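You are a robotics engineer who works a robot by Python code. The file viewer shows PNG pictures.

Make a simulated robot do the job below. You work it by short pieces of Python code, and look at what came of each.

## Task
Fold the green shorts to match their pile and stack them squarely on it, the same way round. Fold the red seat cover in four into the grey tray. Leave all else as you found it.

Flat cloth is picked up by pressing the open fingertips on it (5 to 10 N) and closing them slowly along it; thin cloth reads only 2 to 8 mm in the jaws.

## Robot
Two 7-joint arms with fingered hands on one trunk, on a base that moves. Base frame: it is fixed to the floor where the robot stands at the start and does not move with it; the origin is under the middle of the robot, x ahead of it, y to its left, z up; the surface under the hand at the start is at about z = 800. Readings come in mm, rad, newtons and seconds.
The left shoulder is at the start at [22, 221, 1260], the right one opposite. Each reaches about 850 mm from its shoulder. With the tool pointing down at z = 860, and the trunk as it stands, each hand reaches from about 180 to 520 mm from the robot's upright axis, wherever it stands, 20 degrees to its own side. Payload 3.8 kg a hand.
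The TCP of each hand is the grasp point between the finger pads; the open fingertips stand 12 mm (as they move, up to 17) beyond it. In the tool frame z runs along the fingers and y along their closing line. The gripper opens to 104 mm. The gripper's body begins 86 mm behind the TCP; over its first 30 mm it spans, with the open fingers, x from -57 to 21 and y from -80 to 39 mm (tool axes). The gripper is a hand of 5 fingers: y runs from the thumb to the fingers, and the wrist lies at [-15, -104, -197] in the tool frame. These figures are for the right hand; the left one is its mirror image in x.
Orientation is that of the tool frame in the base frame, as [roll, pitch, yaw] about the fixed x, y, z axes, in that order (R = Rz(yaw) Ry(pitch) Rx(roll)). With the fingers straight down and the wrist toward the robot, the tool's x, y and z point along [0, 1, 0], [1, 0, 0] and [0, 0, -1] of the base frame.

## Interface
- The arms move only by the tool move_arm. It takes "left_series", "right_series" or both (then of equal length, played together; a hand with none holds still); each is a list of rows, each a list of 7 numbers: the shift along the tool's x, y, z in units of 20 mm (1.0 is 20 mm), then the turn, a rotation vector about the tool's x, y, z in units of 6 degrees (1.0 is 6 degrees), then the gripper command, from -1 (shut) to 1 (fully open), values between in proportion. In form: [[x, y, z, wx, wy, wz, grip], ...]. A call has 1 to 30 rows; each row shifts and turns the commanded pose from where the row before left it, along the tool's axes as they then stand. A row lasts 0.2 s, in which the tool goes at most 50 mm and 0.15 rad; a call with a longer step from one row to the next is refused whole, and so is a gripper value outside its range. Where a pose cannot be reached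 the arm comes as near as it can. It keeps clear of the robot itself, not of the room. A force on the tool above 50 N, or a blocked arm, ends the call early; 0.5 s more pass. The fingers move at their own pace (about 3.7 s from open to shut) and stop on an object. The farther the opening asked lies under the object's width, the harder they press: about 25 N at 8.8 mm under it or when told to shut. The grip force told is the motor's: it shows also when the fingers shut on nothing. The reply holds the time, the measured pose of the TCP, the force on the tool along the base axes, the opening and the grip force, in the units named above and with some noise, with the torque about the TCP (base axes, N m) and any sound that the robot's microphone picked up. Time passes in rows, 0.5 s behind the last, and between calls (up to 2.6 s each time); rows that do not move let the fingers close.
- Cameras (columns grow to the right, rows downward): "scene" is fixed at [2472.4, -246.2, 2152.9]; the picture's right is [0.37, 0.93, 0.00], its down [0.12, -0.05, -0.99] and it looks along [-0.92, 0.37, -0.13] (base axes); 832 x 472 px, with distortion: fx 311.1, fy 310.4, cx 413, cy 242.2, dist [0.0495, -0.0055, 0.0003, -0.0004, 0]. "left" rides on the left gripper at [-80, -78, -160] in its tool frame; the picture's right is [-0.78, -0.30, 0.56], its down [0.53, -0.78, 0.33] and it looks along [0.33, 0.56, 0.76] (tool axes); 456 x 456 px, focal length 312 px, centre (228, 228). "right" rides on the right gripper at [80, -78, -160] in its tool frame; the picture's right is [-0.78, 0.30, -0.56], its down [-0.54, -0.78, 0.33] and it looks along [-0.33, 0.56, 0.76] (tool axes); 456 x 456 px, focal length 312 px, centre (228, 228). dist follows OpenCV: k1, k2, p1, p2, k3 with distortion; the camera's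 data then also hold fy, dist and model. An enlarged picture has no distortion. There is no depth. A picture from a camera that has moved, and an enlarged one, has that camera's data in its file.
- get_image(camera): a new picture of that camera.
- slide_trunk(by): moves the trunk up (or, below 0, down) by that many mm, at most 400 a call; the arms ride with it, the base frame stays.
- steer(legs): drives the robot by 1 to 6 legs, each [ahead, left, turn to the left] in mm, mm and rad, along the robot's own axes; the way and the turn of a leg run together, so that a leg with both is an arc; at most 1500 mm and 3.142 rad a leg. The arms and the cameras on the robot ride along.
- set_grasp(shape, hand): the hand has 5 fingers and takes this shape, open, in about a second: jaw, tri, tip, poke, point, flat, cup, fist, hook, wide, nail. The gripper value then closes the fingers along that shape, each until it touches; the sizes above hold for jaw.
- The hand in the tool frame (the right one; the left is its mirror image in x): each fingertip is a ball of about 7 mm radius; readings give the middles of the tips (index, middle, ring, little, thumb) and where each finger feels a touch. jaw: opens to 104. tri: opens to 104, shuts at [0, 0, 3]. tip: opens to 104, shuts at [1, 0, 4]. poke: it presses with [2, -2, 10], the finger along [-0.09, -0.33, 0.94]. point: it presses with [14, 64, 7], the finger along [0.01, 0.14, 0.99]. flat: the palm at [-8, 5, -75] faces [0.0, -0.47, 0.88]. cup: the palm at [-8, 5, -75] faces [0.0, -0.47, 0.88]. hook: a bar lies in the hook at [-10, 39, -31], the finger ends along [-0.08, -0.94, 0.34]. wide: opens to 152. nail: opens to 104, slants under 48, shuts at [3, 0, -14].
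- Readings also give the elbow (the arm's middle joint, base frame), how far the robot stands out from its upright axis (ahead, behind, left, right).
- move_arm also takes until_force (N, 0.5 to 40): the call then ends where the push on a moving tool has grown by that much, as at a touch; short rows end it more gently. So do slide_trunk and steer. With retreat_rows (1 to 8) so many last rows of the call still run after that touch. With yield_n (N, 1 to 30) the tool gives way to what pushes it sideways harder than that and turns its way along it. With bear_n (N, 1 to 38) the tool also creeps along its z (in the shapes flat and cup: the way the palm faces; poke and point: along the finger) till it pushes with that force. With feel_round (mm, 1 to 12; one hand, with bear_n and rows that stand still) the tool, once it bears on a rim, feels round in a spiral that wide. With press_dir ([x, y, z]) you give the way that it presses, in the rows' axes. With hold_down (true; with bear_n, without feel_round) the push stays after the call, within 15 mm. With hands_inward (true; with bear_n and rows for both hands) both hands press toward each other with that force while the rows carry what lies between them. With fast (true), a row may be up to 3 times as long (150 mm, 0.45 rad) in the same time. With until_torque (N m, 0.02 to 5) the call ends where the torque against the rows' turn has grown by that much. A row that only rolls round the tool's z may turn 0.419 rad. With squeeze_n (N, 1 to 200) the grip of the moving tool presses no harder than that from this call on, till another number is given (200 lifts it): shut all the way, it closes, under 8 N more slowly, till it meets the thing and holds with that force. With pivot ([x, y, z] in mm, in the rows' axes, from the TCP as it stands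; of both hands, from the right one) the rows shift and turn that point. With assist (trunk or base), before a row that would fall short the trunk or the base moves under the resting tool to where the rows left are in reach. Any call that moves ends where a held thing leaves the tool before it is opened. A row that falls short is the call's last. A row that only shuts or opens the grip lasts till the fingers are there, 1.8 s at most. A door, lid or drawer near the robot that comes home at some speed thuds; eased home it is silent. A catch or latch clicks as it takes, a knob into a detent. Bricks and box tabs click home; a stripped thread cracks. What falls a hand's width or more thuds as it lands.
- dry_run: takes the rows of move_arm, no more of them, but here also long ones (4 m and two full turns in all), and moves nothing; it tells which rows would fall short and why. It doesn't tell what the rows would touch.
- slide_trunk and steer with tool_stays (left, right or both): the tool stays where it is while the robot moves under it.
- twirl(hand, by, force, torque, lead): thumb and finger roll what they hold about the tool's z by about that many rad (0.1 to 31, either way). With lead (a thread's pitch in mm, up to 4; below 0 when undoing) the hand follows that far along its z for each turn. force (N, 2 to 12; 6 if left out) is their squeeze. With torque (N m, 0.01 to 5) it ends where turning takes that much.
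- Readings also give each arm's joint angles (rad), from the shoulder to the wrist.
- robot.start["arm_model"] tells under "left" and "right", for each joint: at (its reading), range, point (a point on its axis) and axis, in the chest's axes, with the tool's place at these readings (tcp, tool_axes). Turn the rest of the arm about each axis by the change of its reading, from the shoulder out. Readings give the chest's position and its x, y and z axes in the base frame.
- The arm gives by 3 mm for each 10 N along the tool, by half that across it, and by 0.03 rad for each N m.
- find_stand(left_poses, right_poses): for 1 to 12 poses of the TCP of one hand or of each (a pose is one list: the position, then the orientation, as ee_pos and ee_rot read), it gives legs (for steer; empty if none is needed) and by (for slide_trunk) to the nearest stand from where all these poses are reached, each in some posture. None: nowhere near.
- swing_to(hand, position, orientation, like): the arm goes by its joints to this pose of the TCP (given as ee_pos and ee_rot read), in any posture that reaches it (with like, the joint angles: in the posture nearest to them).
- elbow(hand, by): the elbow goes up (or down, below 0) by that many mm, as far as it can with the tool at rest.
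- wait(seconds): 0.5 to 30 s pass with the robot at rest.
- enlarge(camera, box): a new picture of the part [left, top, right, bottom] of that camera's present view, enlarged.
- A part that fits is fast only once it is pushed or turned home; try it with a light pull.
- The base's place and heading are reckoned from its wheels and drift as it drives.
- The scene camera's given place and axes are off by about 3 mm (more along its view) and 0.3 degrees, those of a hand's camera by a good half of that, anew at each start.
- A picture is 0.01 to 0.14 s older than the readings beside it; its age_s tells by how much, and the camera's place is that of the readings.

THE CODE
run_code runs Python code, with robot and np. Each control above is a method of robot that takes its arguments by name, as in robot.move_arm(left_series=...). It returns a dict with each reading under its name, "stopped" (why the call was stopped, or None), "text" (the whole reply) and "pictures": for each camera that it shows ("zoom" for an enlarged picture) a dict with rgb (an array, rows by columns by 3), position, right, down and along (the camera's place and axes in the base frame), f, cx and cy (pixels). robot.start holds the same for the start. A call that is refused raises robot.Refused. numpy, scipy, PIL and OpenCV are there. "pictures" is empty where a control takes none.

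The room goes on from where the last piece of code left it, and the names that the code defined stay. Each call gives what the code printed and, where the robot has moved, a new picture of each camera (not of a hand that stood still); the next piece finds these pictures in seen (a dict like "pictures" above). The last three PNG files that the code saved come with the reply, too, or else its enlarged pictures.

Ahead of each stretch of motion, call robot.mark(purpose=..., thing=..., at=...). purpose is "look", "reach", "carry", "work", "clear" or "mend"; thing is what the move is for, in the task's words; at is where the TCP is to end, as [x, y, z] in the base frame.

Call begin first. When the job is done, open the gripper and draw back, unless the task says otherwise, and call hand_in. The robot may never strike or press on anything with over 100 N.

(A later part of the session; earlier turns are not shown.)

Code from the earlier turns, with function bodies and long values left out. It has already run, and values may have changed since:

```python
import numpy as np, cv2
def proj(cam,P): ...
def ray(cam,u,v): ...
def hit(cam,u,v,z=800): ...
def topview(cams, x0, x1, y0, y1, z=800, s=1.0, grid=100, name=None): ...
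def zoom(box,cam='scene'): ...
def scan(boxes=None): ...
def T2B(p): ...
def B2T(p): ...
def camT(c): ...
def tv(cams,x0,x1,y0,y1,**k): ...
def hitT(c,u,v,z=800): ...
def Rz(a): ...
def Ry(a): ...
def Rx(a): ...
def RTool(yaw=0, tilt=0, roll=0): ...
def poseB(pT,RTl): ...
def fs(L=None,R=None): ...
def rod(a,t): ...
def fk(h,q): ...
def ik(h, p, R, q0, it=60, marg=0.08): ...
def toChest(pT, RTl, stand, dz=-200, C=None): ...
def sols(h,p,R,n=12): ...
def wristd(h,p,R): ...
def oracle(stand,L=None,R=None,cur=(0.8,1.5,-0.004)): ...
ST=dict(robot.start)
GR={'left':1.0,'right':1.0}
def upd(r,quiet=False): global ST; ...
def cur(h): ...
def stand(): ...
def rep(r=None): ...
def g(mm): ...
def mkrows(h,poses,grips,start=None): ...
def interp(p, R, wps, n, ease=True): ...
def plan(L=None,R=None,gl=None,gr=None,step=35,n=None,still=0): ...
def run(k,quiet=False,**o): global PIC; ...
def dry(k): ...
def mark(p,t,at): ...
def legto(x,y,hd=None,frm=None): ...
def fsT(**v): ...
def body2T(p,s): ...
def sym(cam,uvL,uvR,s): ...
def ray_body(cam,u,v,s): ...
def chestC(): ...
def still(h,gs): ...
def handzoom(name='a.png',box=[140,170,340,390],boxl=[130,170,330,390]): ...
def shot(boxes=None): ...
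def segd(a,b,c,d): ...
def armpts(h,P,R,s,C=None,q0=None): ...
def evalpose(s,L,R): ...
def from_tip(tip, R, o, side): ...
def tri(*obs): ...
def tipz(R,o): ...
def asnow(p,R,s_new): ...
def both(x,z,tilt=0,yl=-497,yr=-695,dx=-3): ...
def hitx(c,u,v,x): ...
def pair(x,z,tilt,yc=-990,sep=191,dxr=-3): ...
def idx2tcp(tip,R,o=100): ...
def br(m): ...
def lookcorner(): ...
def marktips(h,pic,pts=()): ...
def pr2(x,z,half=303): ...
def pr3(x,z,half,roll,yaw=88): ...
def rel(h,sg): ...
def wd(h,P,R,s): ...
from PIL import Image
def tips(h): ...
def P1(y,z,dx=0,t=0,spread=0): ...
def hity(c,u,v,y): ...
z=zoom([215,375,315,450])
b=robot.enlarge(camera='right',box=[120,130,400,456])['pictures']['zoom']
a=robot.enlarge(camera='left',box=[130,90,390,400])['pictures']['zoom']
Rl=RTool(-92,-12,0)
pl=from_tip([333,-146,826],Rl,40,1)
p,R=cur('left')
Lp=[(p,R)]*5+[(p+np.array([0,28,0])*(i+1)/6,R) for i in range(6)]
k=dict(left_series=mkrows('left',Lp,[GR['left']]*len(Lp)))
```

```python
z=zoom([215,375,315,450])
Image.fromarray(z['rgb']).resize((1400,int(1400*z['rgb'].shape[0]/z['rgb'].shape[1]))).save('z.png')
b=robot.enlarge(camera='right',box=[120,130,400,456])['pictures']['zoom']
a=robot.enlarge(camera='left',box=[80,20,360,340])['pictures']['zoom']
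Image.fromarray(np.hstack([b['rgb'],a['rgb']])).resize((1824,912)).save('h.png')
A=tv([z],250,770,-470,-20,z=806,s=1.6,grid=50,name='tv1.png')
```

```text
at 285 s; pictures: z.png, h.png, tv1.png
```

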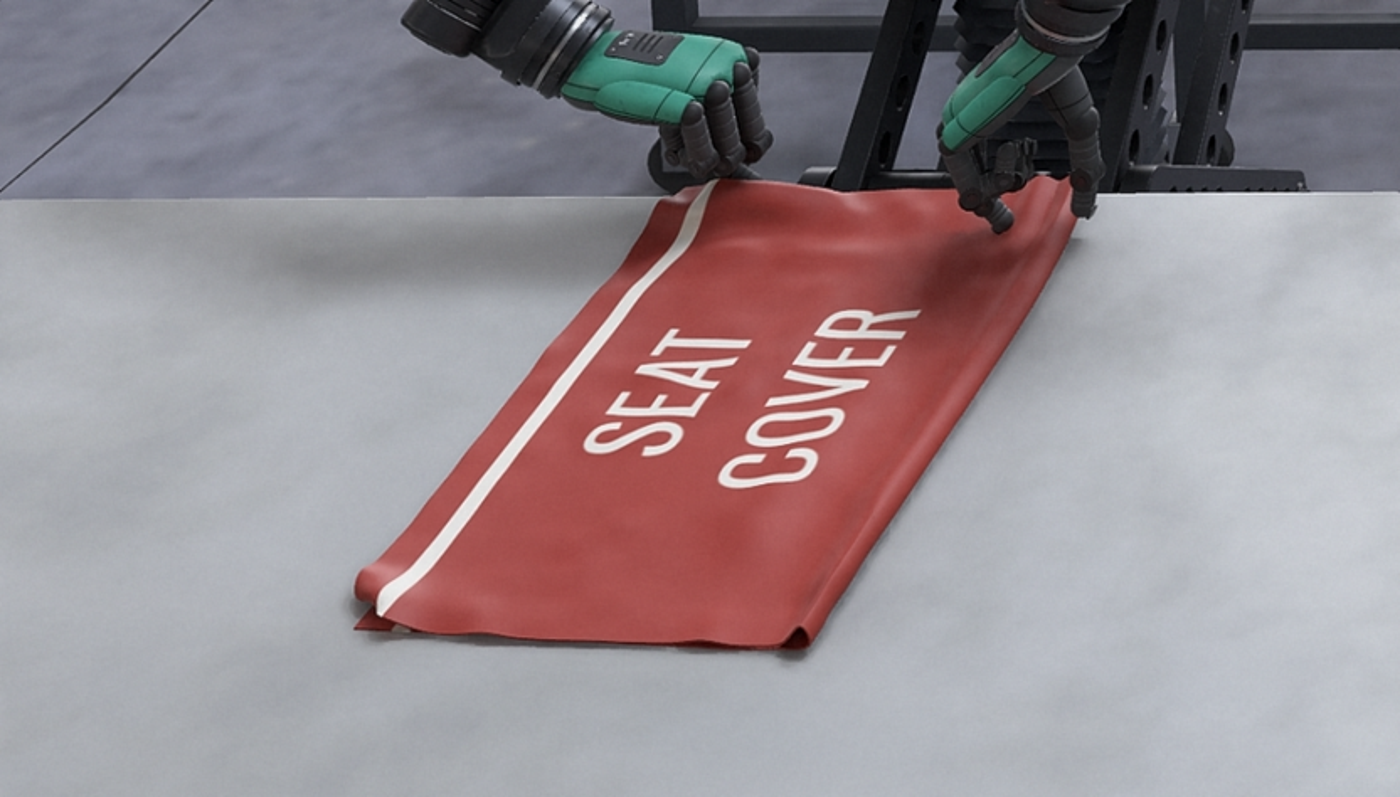

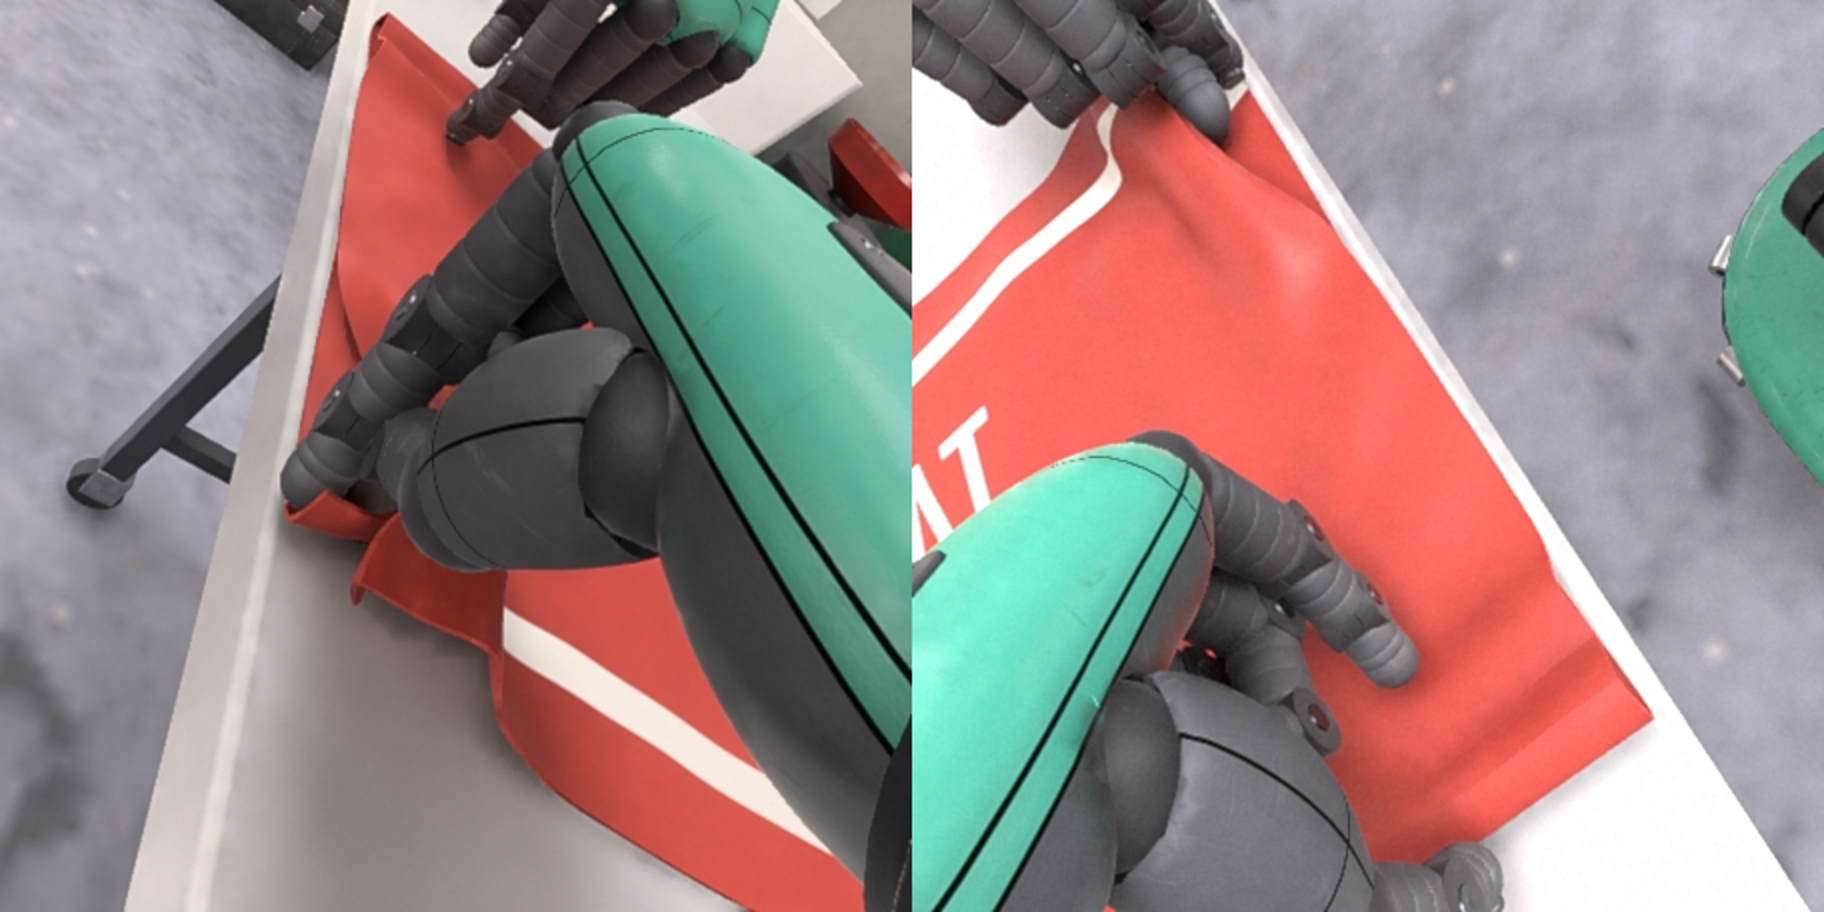

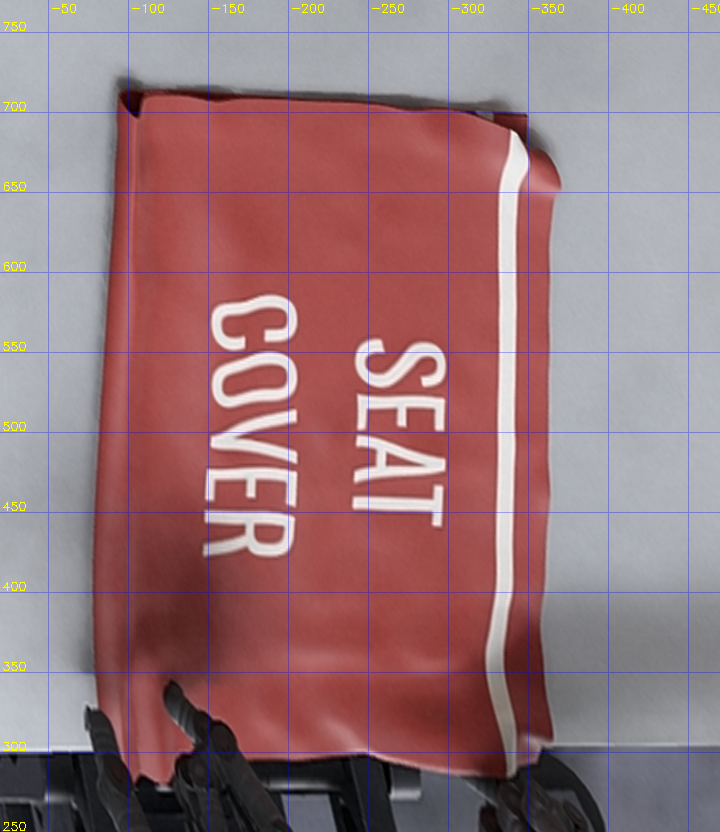

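```python
pL,RL=cur('left');pR,RR=cur('right')
def P2(x,z,tilt=0,yc=-220,sep=198,dxr=-10,yaw=0):
    Q=Rz(yaw); c=np.array([x,yc,z],float)
    return (c+Q@np.array([0,sep/2,0]),Q@RTool(0,tilt,-5)),(c+Q@np.array([dxr,-sep/2,0]),Q@RTool(0,tilt,5))
L,R=P2(500,868)
mark('reach','red seat cover',R[0])
Lw=[(pL+[0,0,25],RL),([375,-95,880],RTool(-65,-5,-2)),([460,-112,885],RTool(-15,0,-5)),L]
Rw=[(pR+[-6,3,22],RR),(pR+[0,-5,55],RTool(86,17,0)),([360,-330,885],RTool(60,8,2)),([450,-326,885],RTool(15,0,5)),R]
k=plan(L=Lw,R=Rw,gl=g(60),gr=g(60),n=18)
for i in range(3): k['right_series'][i][6]=-1
t=dry(k)
if 'every row' in t:
    r=run(k,quiet=True)
    for h in ['left','right']:
        r=upd(robot.set_grasp(shape='jaw',hand=h),True); GR[h]=1.0
    rep()
```

```text
dry: every row is in reach
left fingertips at the last pose, as now bent (base frame): [[443.0, -311.0, 863.0], [420.0, -287.0, 913.0], [423.0, -270.0, 920.0], [426.0, -259.0, 926.0], [392.0, -290.0, 864.0]]
right fingertips at the last pose, as now bent (base frame): [[323.0, -470.0, 872.0], [328.0, -492.0, 926.0], [319.0, -506.0, 930.0], [313.0, -517.0, 934.0], [339.0, -488.0, 870.0]]
left [ 500.3 -122.6  867.3] z [-0.   -0.09 -1.  ] y [ 1.   -0.01 -0.  ] F [-0.4 -0.5  0.1] open 98.3 gf 0.1 q [ 1.6   0.85 -1.24  2.01  0.95 -1.41  1.13]
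right [ 490.  -319.   867.5] z [ 0.    0.09 -1.  ] y [1. 0. 0.] F [0.1 0.3 0.1] open 93.0 gf 0.1 q [ 1.73  0.81 -1.38  2.04  0.96 -1.4   1.26]
stand [ -70.  -234.9    0.4] chest [ -16. -236. 1052.] t 291.0
at 291 s; pictures: scene, right, left
```

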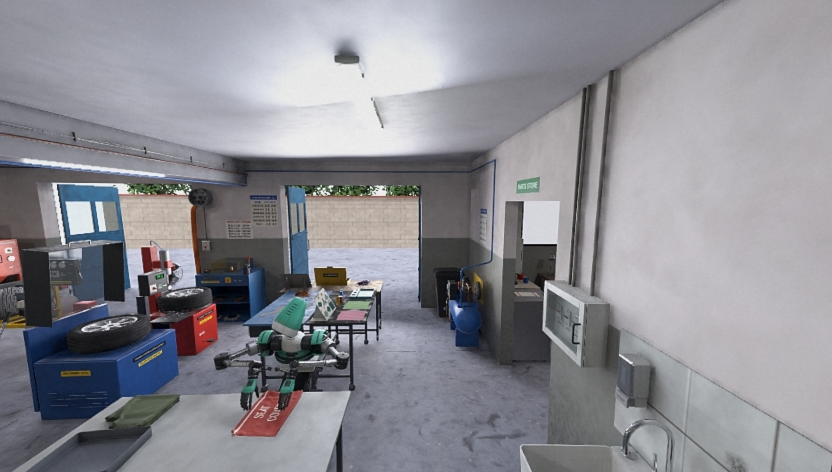

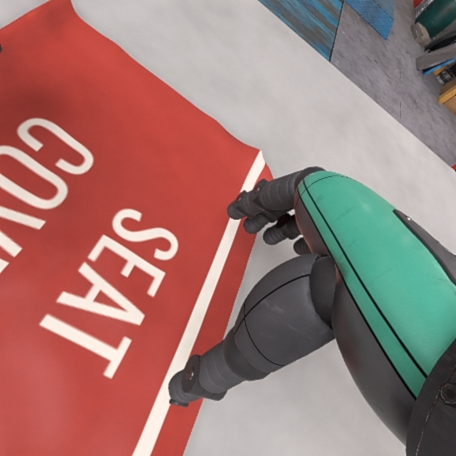

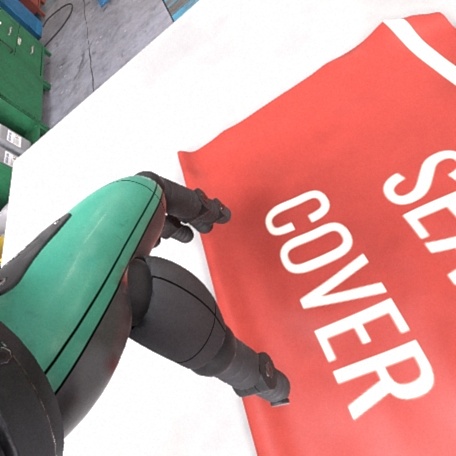

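```python
z=zoom([215,375,315,450])
Image.fromarray(z['rgb']).resize((1400,int(1400*z['rgb'].shape[0]/z['rgb'].shape[1]))).save('z.png')
A=tv([z],270,740,-400,-50,z=806,s=1.7,grid=50)
B=tv([seen['left']],270,740,-400,-50,z=805,s=1.7,grid=50);C=tv([seen['right']],270,740,-400,-50,z=805,s=1.7,grid=50)
Image.fromarray(np.hstack([A,B,C])).save('tv1.png')
zt=zoom([20,405,190,472]); Image.fromarray(zt['rgb']).resize((1600,int(1600*zt['rgb'].shape[0]/zt['rgb'].shape[1]))).save('t.png')
```

```text
at 295 s; pictures: z.png, tv1.png, t.png
```

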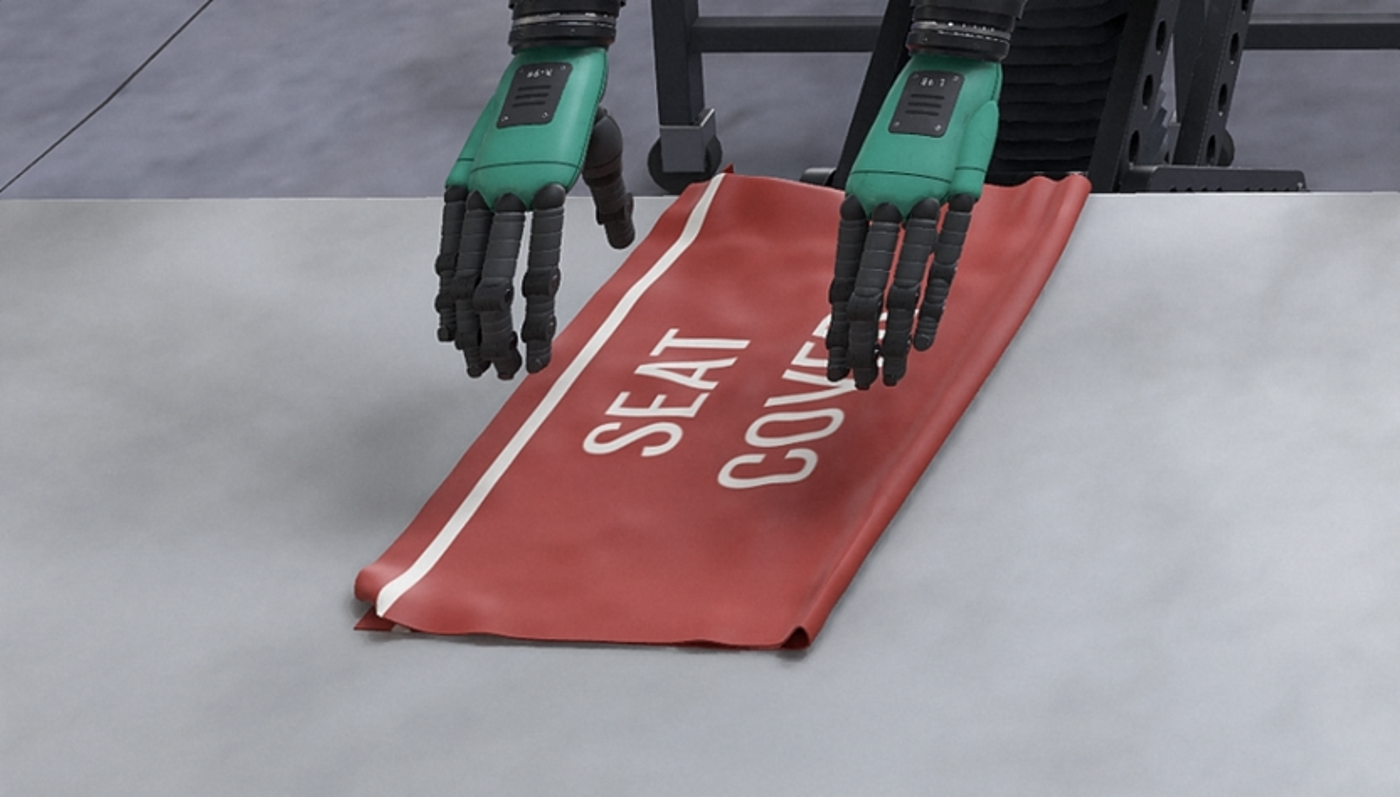

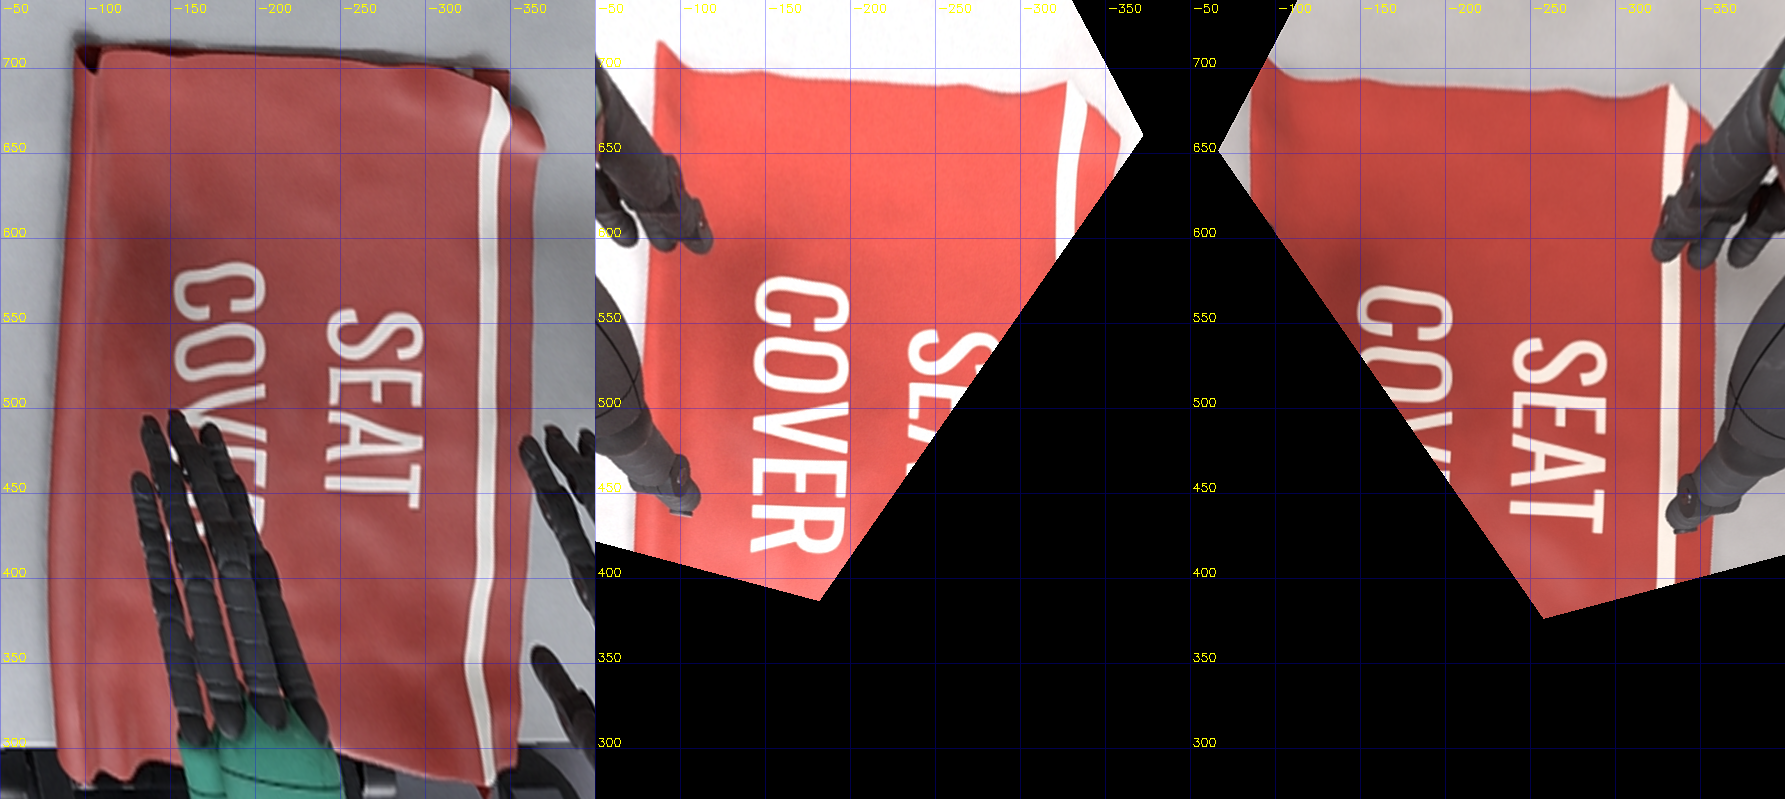

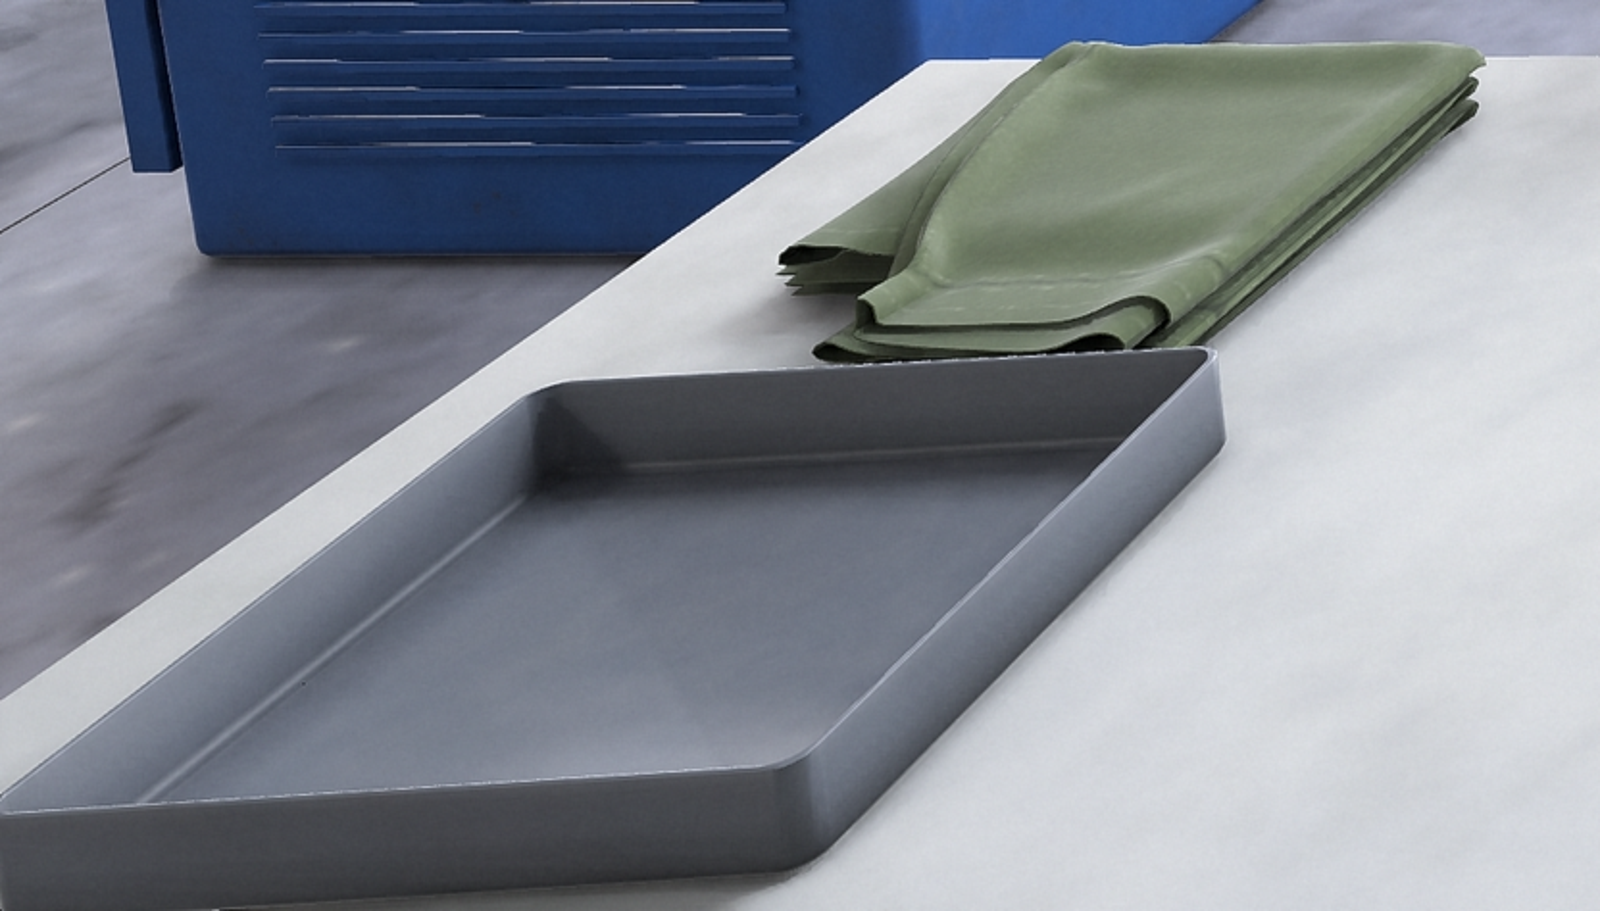

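```python
L,R=P2(500,820,yc=-217.5,sep=196,dxr=-12)
mark('reach','red seat cover',R[0])
k=plan(L=[L],R=[R],gl=g(58),gr=g(58),n=8)
t=dry(k)
if 'every row' in t:
    r=run(k,quiet=True)
    gs=[g(58)]*8
    r=run(dict(left_series=still('left',gs),right_series=still('right',gs)),bear_n=9)
    for h in ['left','right']:
        p,Rr=cur(h);print(h,[(p+Rr@np.array(t)).round(1).tolist() for t in ST[h+'_fingertips']],r.get(h+'_touch'),r[h+'_torque'])
```

```text
dry: every row is in reach
left fingertips at the last pose, as now bent (base frame): [[470.0, -324.0, 818.0], [478.0, -309.0, 815.0], [484.0, -294.0, 818.0], [489.0, -277.0, 836.0], [363.0, -276.0, 818.0]]
right fingertips at the last pose, as now bent (base frame): [[390.0, -492.0, 818.0], [385.0, -508.0, 815.0], [379.0, -524.0, 818.0], [370.0, -538.0, 836.0], [279.0, -453.0, 818.0]]
left [ 500.5 -119.5  812.9] z [ 0.01 -0.08 -1.  ] y [1.   0.   0.01] F [0.1 0.9 9. ] open 57.4 gf 0.1 q [ 1.51  0.87 -1.31  2.01  0.82 -1.31  1.18]
right [ 487.9 -315.   812.1] z [ 0.01  0.08 -1.  ] y [ 1.   -0.01  0.01] F [ 0.1 -0.7  9.6] open 59.4 gf 0.1 q [ 1.62  0.8  -1.44  2.03  0.81 -1.34  1.32]
stand [ -70.  -234.9    0.4] chest [ -18. -236. 1053.] t 299.1
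  | left joints allow a turn about the tool's z of: [3.665, -2.094] / right joints allow a turn about the tool's z of: [1.92, -3.84] / stops so far: 1
left [[536.6, -126.3, 810.5], [536.8, -108.3, 808.1], [537.4, -93.2, 810.0], [539.3, -75.8, 821.7], [463.6, -119.5, 809.5]] None [0.08, -0.13, 0.03]
right [[524.7, -309.1, 809.2], [524.0, -326.3, 807.6], [524.6, -343.1, 809.2], [524.6, -357.0, 821.4], [451.3, -314.5, 808.5]] None [-0.15, -0.07, 0.01]
at 299 s; pictures: scene, right, left
```

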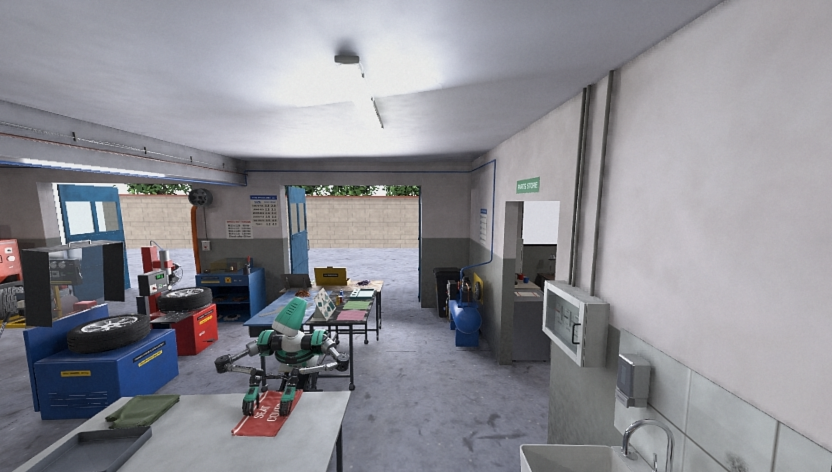

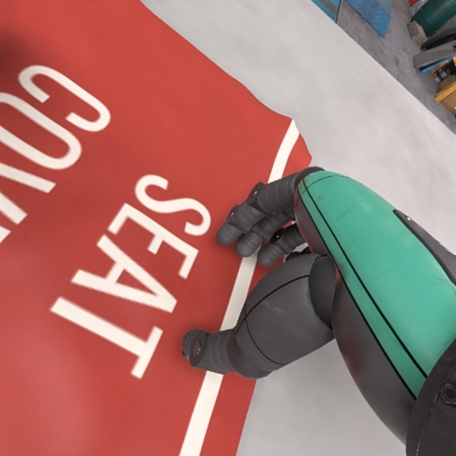

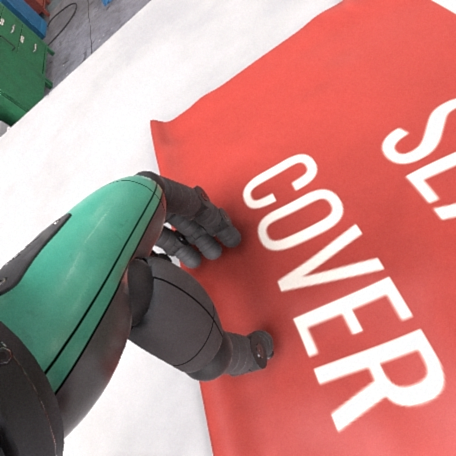

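```python
before=dict(seen); z0=zoom([215,375,315,450])
mark('work','red seat cover',[488,-315,812])
gs=[g(x) for x in (53,48,43,38,33,28,23,18,13,8,3)]+[-1,-1,-1]
r=run(dict(left_series=still('left',gs),right_series=still('right',gs)),bear_n=9)
z=zoom([215,375,315,450])
Image.fromarray(z['rgb']).resize((1400,int(1400*z['rgb'].shape[0]/z['rgb'].shape[1]))).save('z.png')
A=tv([z0],270,740,-400,-50,z=806,s=1.7,grid=50);B=tv([z],270,740,-400,-50,z=806,s=1.7,grid=50)
Image.fromarray(np.hstack([A,B])).save('tv1.png')
```

```text
left [ 500.6 -120.6  812. ] z [ 0.01 -0.09 -1.  ] y [1.   0.   0.01] F [ 0.7 -1.1  9.6] open 10.9 gf 24.7 q [ 1.51  0.87 -1.31  2.01  0.81 -1.31  1.18]
right [ 488.1 -314.2  810.4] z [ 0.01  0.08 -1.  ] y [ 1.   -0.    0.01] F [-0.1  0.3 10.9] open 11.5 gf 24.9 q [ 1.61  0.79 -1.44  2.03  0.81 -1.34  1.32]
stand [ -69.9 -234.8    0.4] chest [ -18. -236. 1053.] t 304.0
  | left joints allow a turn about the tool's z of: [3.665, -2.094] / right joints allow a turn about the tool's z of: [1.92, -3.84] / stops so far: 1
at 304 s; pictures: scene, right, left, z.png, tv1.png
```

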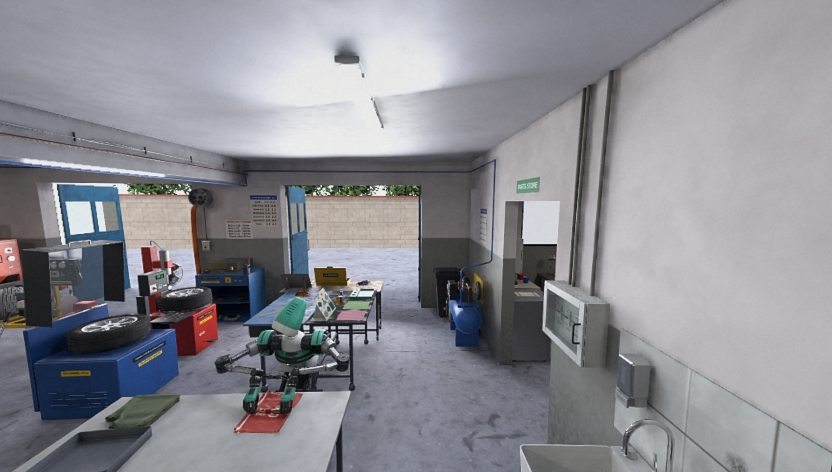

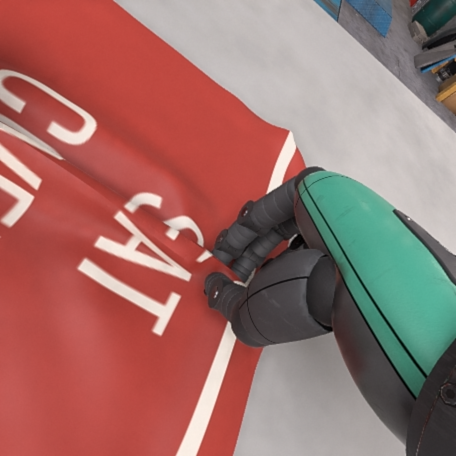

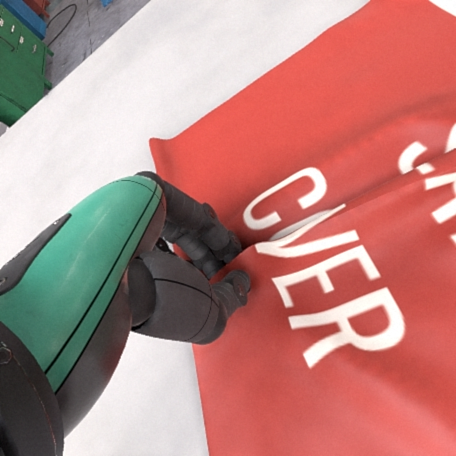

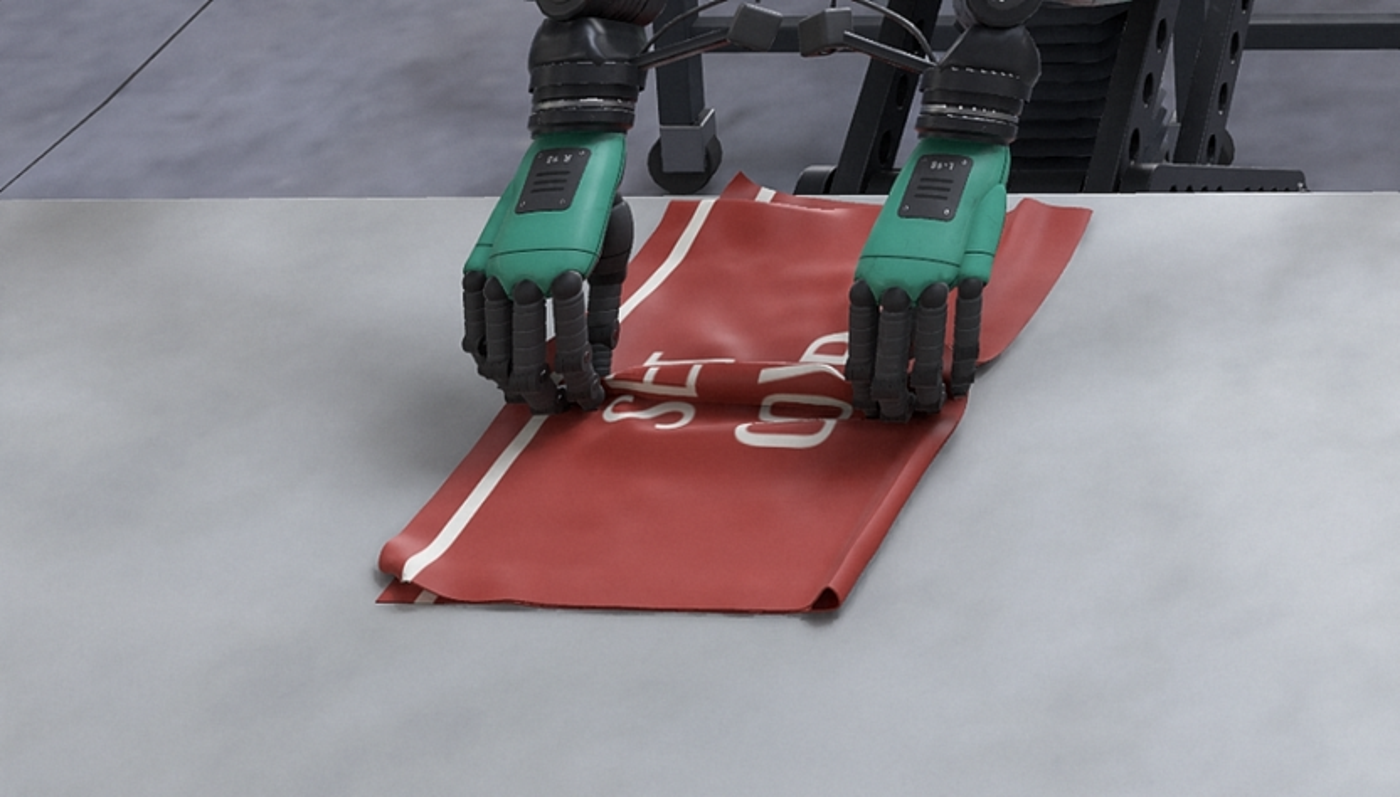

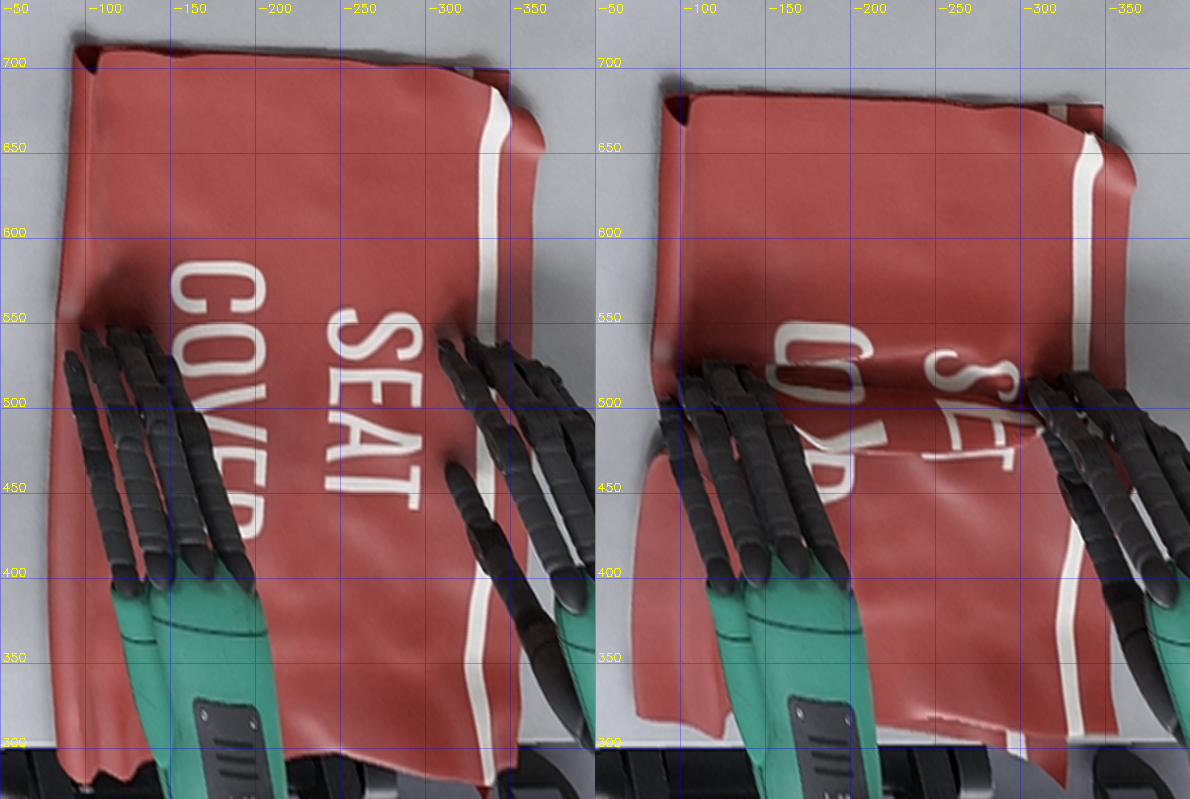

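```python
pL,RL=cur('left');pR,RR=cur('right')
mark('work','red seat cover',pR+[0,0,225])
k=plan(L=[(pL+[0,0,225],RL)],R=[(pR+[0,0,225],RR)],n=14,still=1)
t=dry(k)
if 'every row' in t:
    r=run(k)
    z=zoom([215,350,315,440])
    Image.fromarray(z['rgb']).resize((1200,int(1200*z['rgb'].shape[0]/z['rgb'].shape[1]))).save('z.png')
```

```text
dry: every row is in reach
left fingertips at the last pose, as now bent (base frame): [[433.0, -310.0, 1027.0], [437.0, -295.0, 1027.0], [440.0, -278.0, 1028.0], [447.0, -263.0, 1039.0], [422.0, -302.0, 1033.0]]
right fingertips at the last pose, as now bent (base frame): [[351.0, -475.0, 1026.0], [344.0, -491.0, 1026.0], [335.0, -504.0, 1027.0], [330.0, -520.0, 1038.0], [335.0, -473.0, 1030.0]]
left [ 503.4 -120.9 1030.2] z [ 0.   -0.08 -1.  ] y [1. 0. 0.] F [-0.3 -1.  -0.5] open 3.9 gf 24.4 q [ 1.87  0.72 -1.06  1.83  1.18 -1.69  1.01]
right [ 490.4 -315.  1029.4] z [ 0.    0.08 -1.  ] y [ 1.   -0.01  0.  ] F [-0.1  0.9 -0.4] open 7.8 gf 24.7 q [ 1.97  0.68 -1.18  1.85  1.22 -1.67  1.13]
stand [ -70.  -234.9    0.4] chest [ -16. -236. 1053.] t 307.5
  | left joints allow a turn about the tool's z of: [2.269, -2.094] / right joints allow a turn about the tool's z of: [2.094, -2.443] / stops so far: 1
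at 308 s; pictures: scene, right, left, z.png
```

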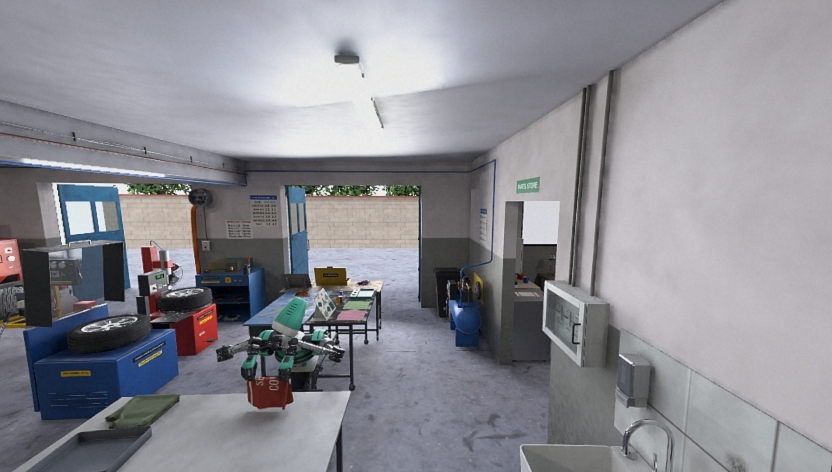

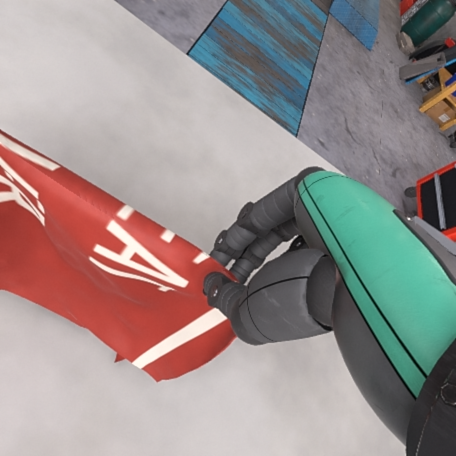

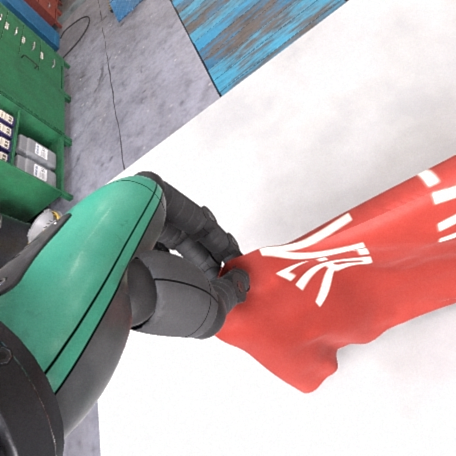

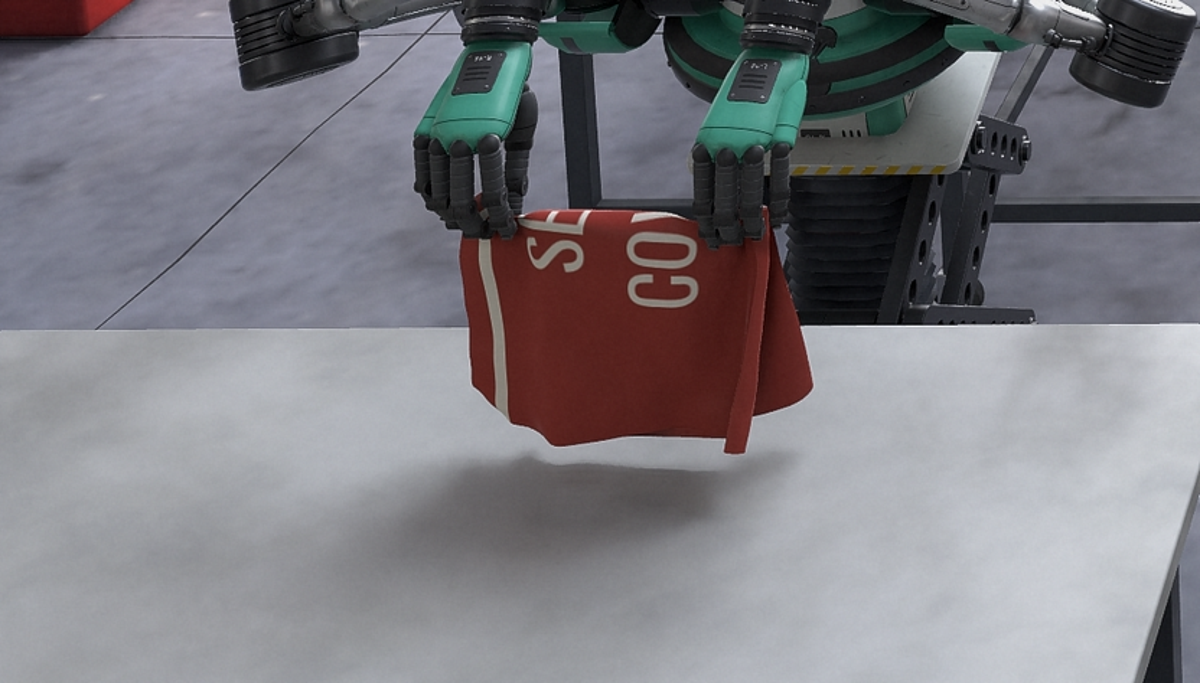

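```python
z=zoom([245,368,300,414])
Image.fromarray(z['rgb']).resize((1300,int(1300*z['rgb'].shape[0]/z['rgb'].shape[1]))).save('z.png')
b=robot.enlarge(camera='right',box=[30,200,270,420])['pictures']['zoom']
a=robot.enlarge(camera='left',box=[190,190,430,420])['pictures']['zoom']
Image.fromarray(np.hstack([a['rgb'],b['rgb']])).resize((1824,912)).save('h.png')
print(z['rgb'].shape)
```

```text
(474, 832, 3)
at 309 s; pictures: z.png, h.png
```

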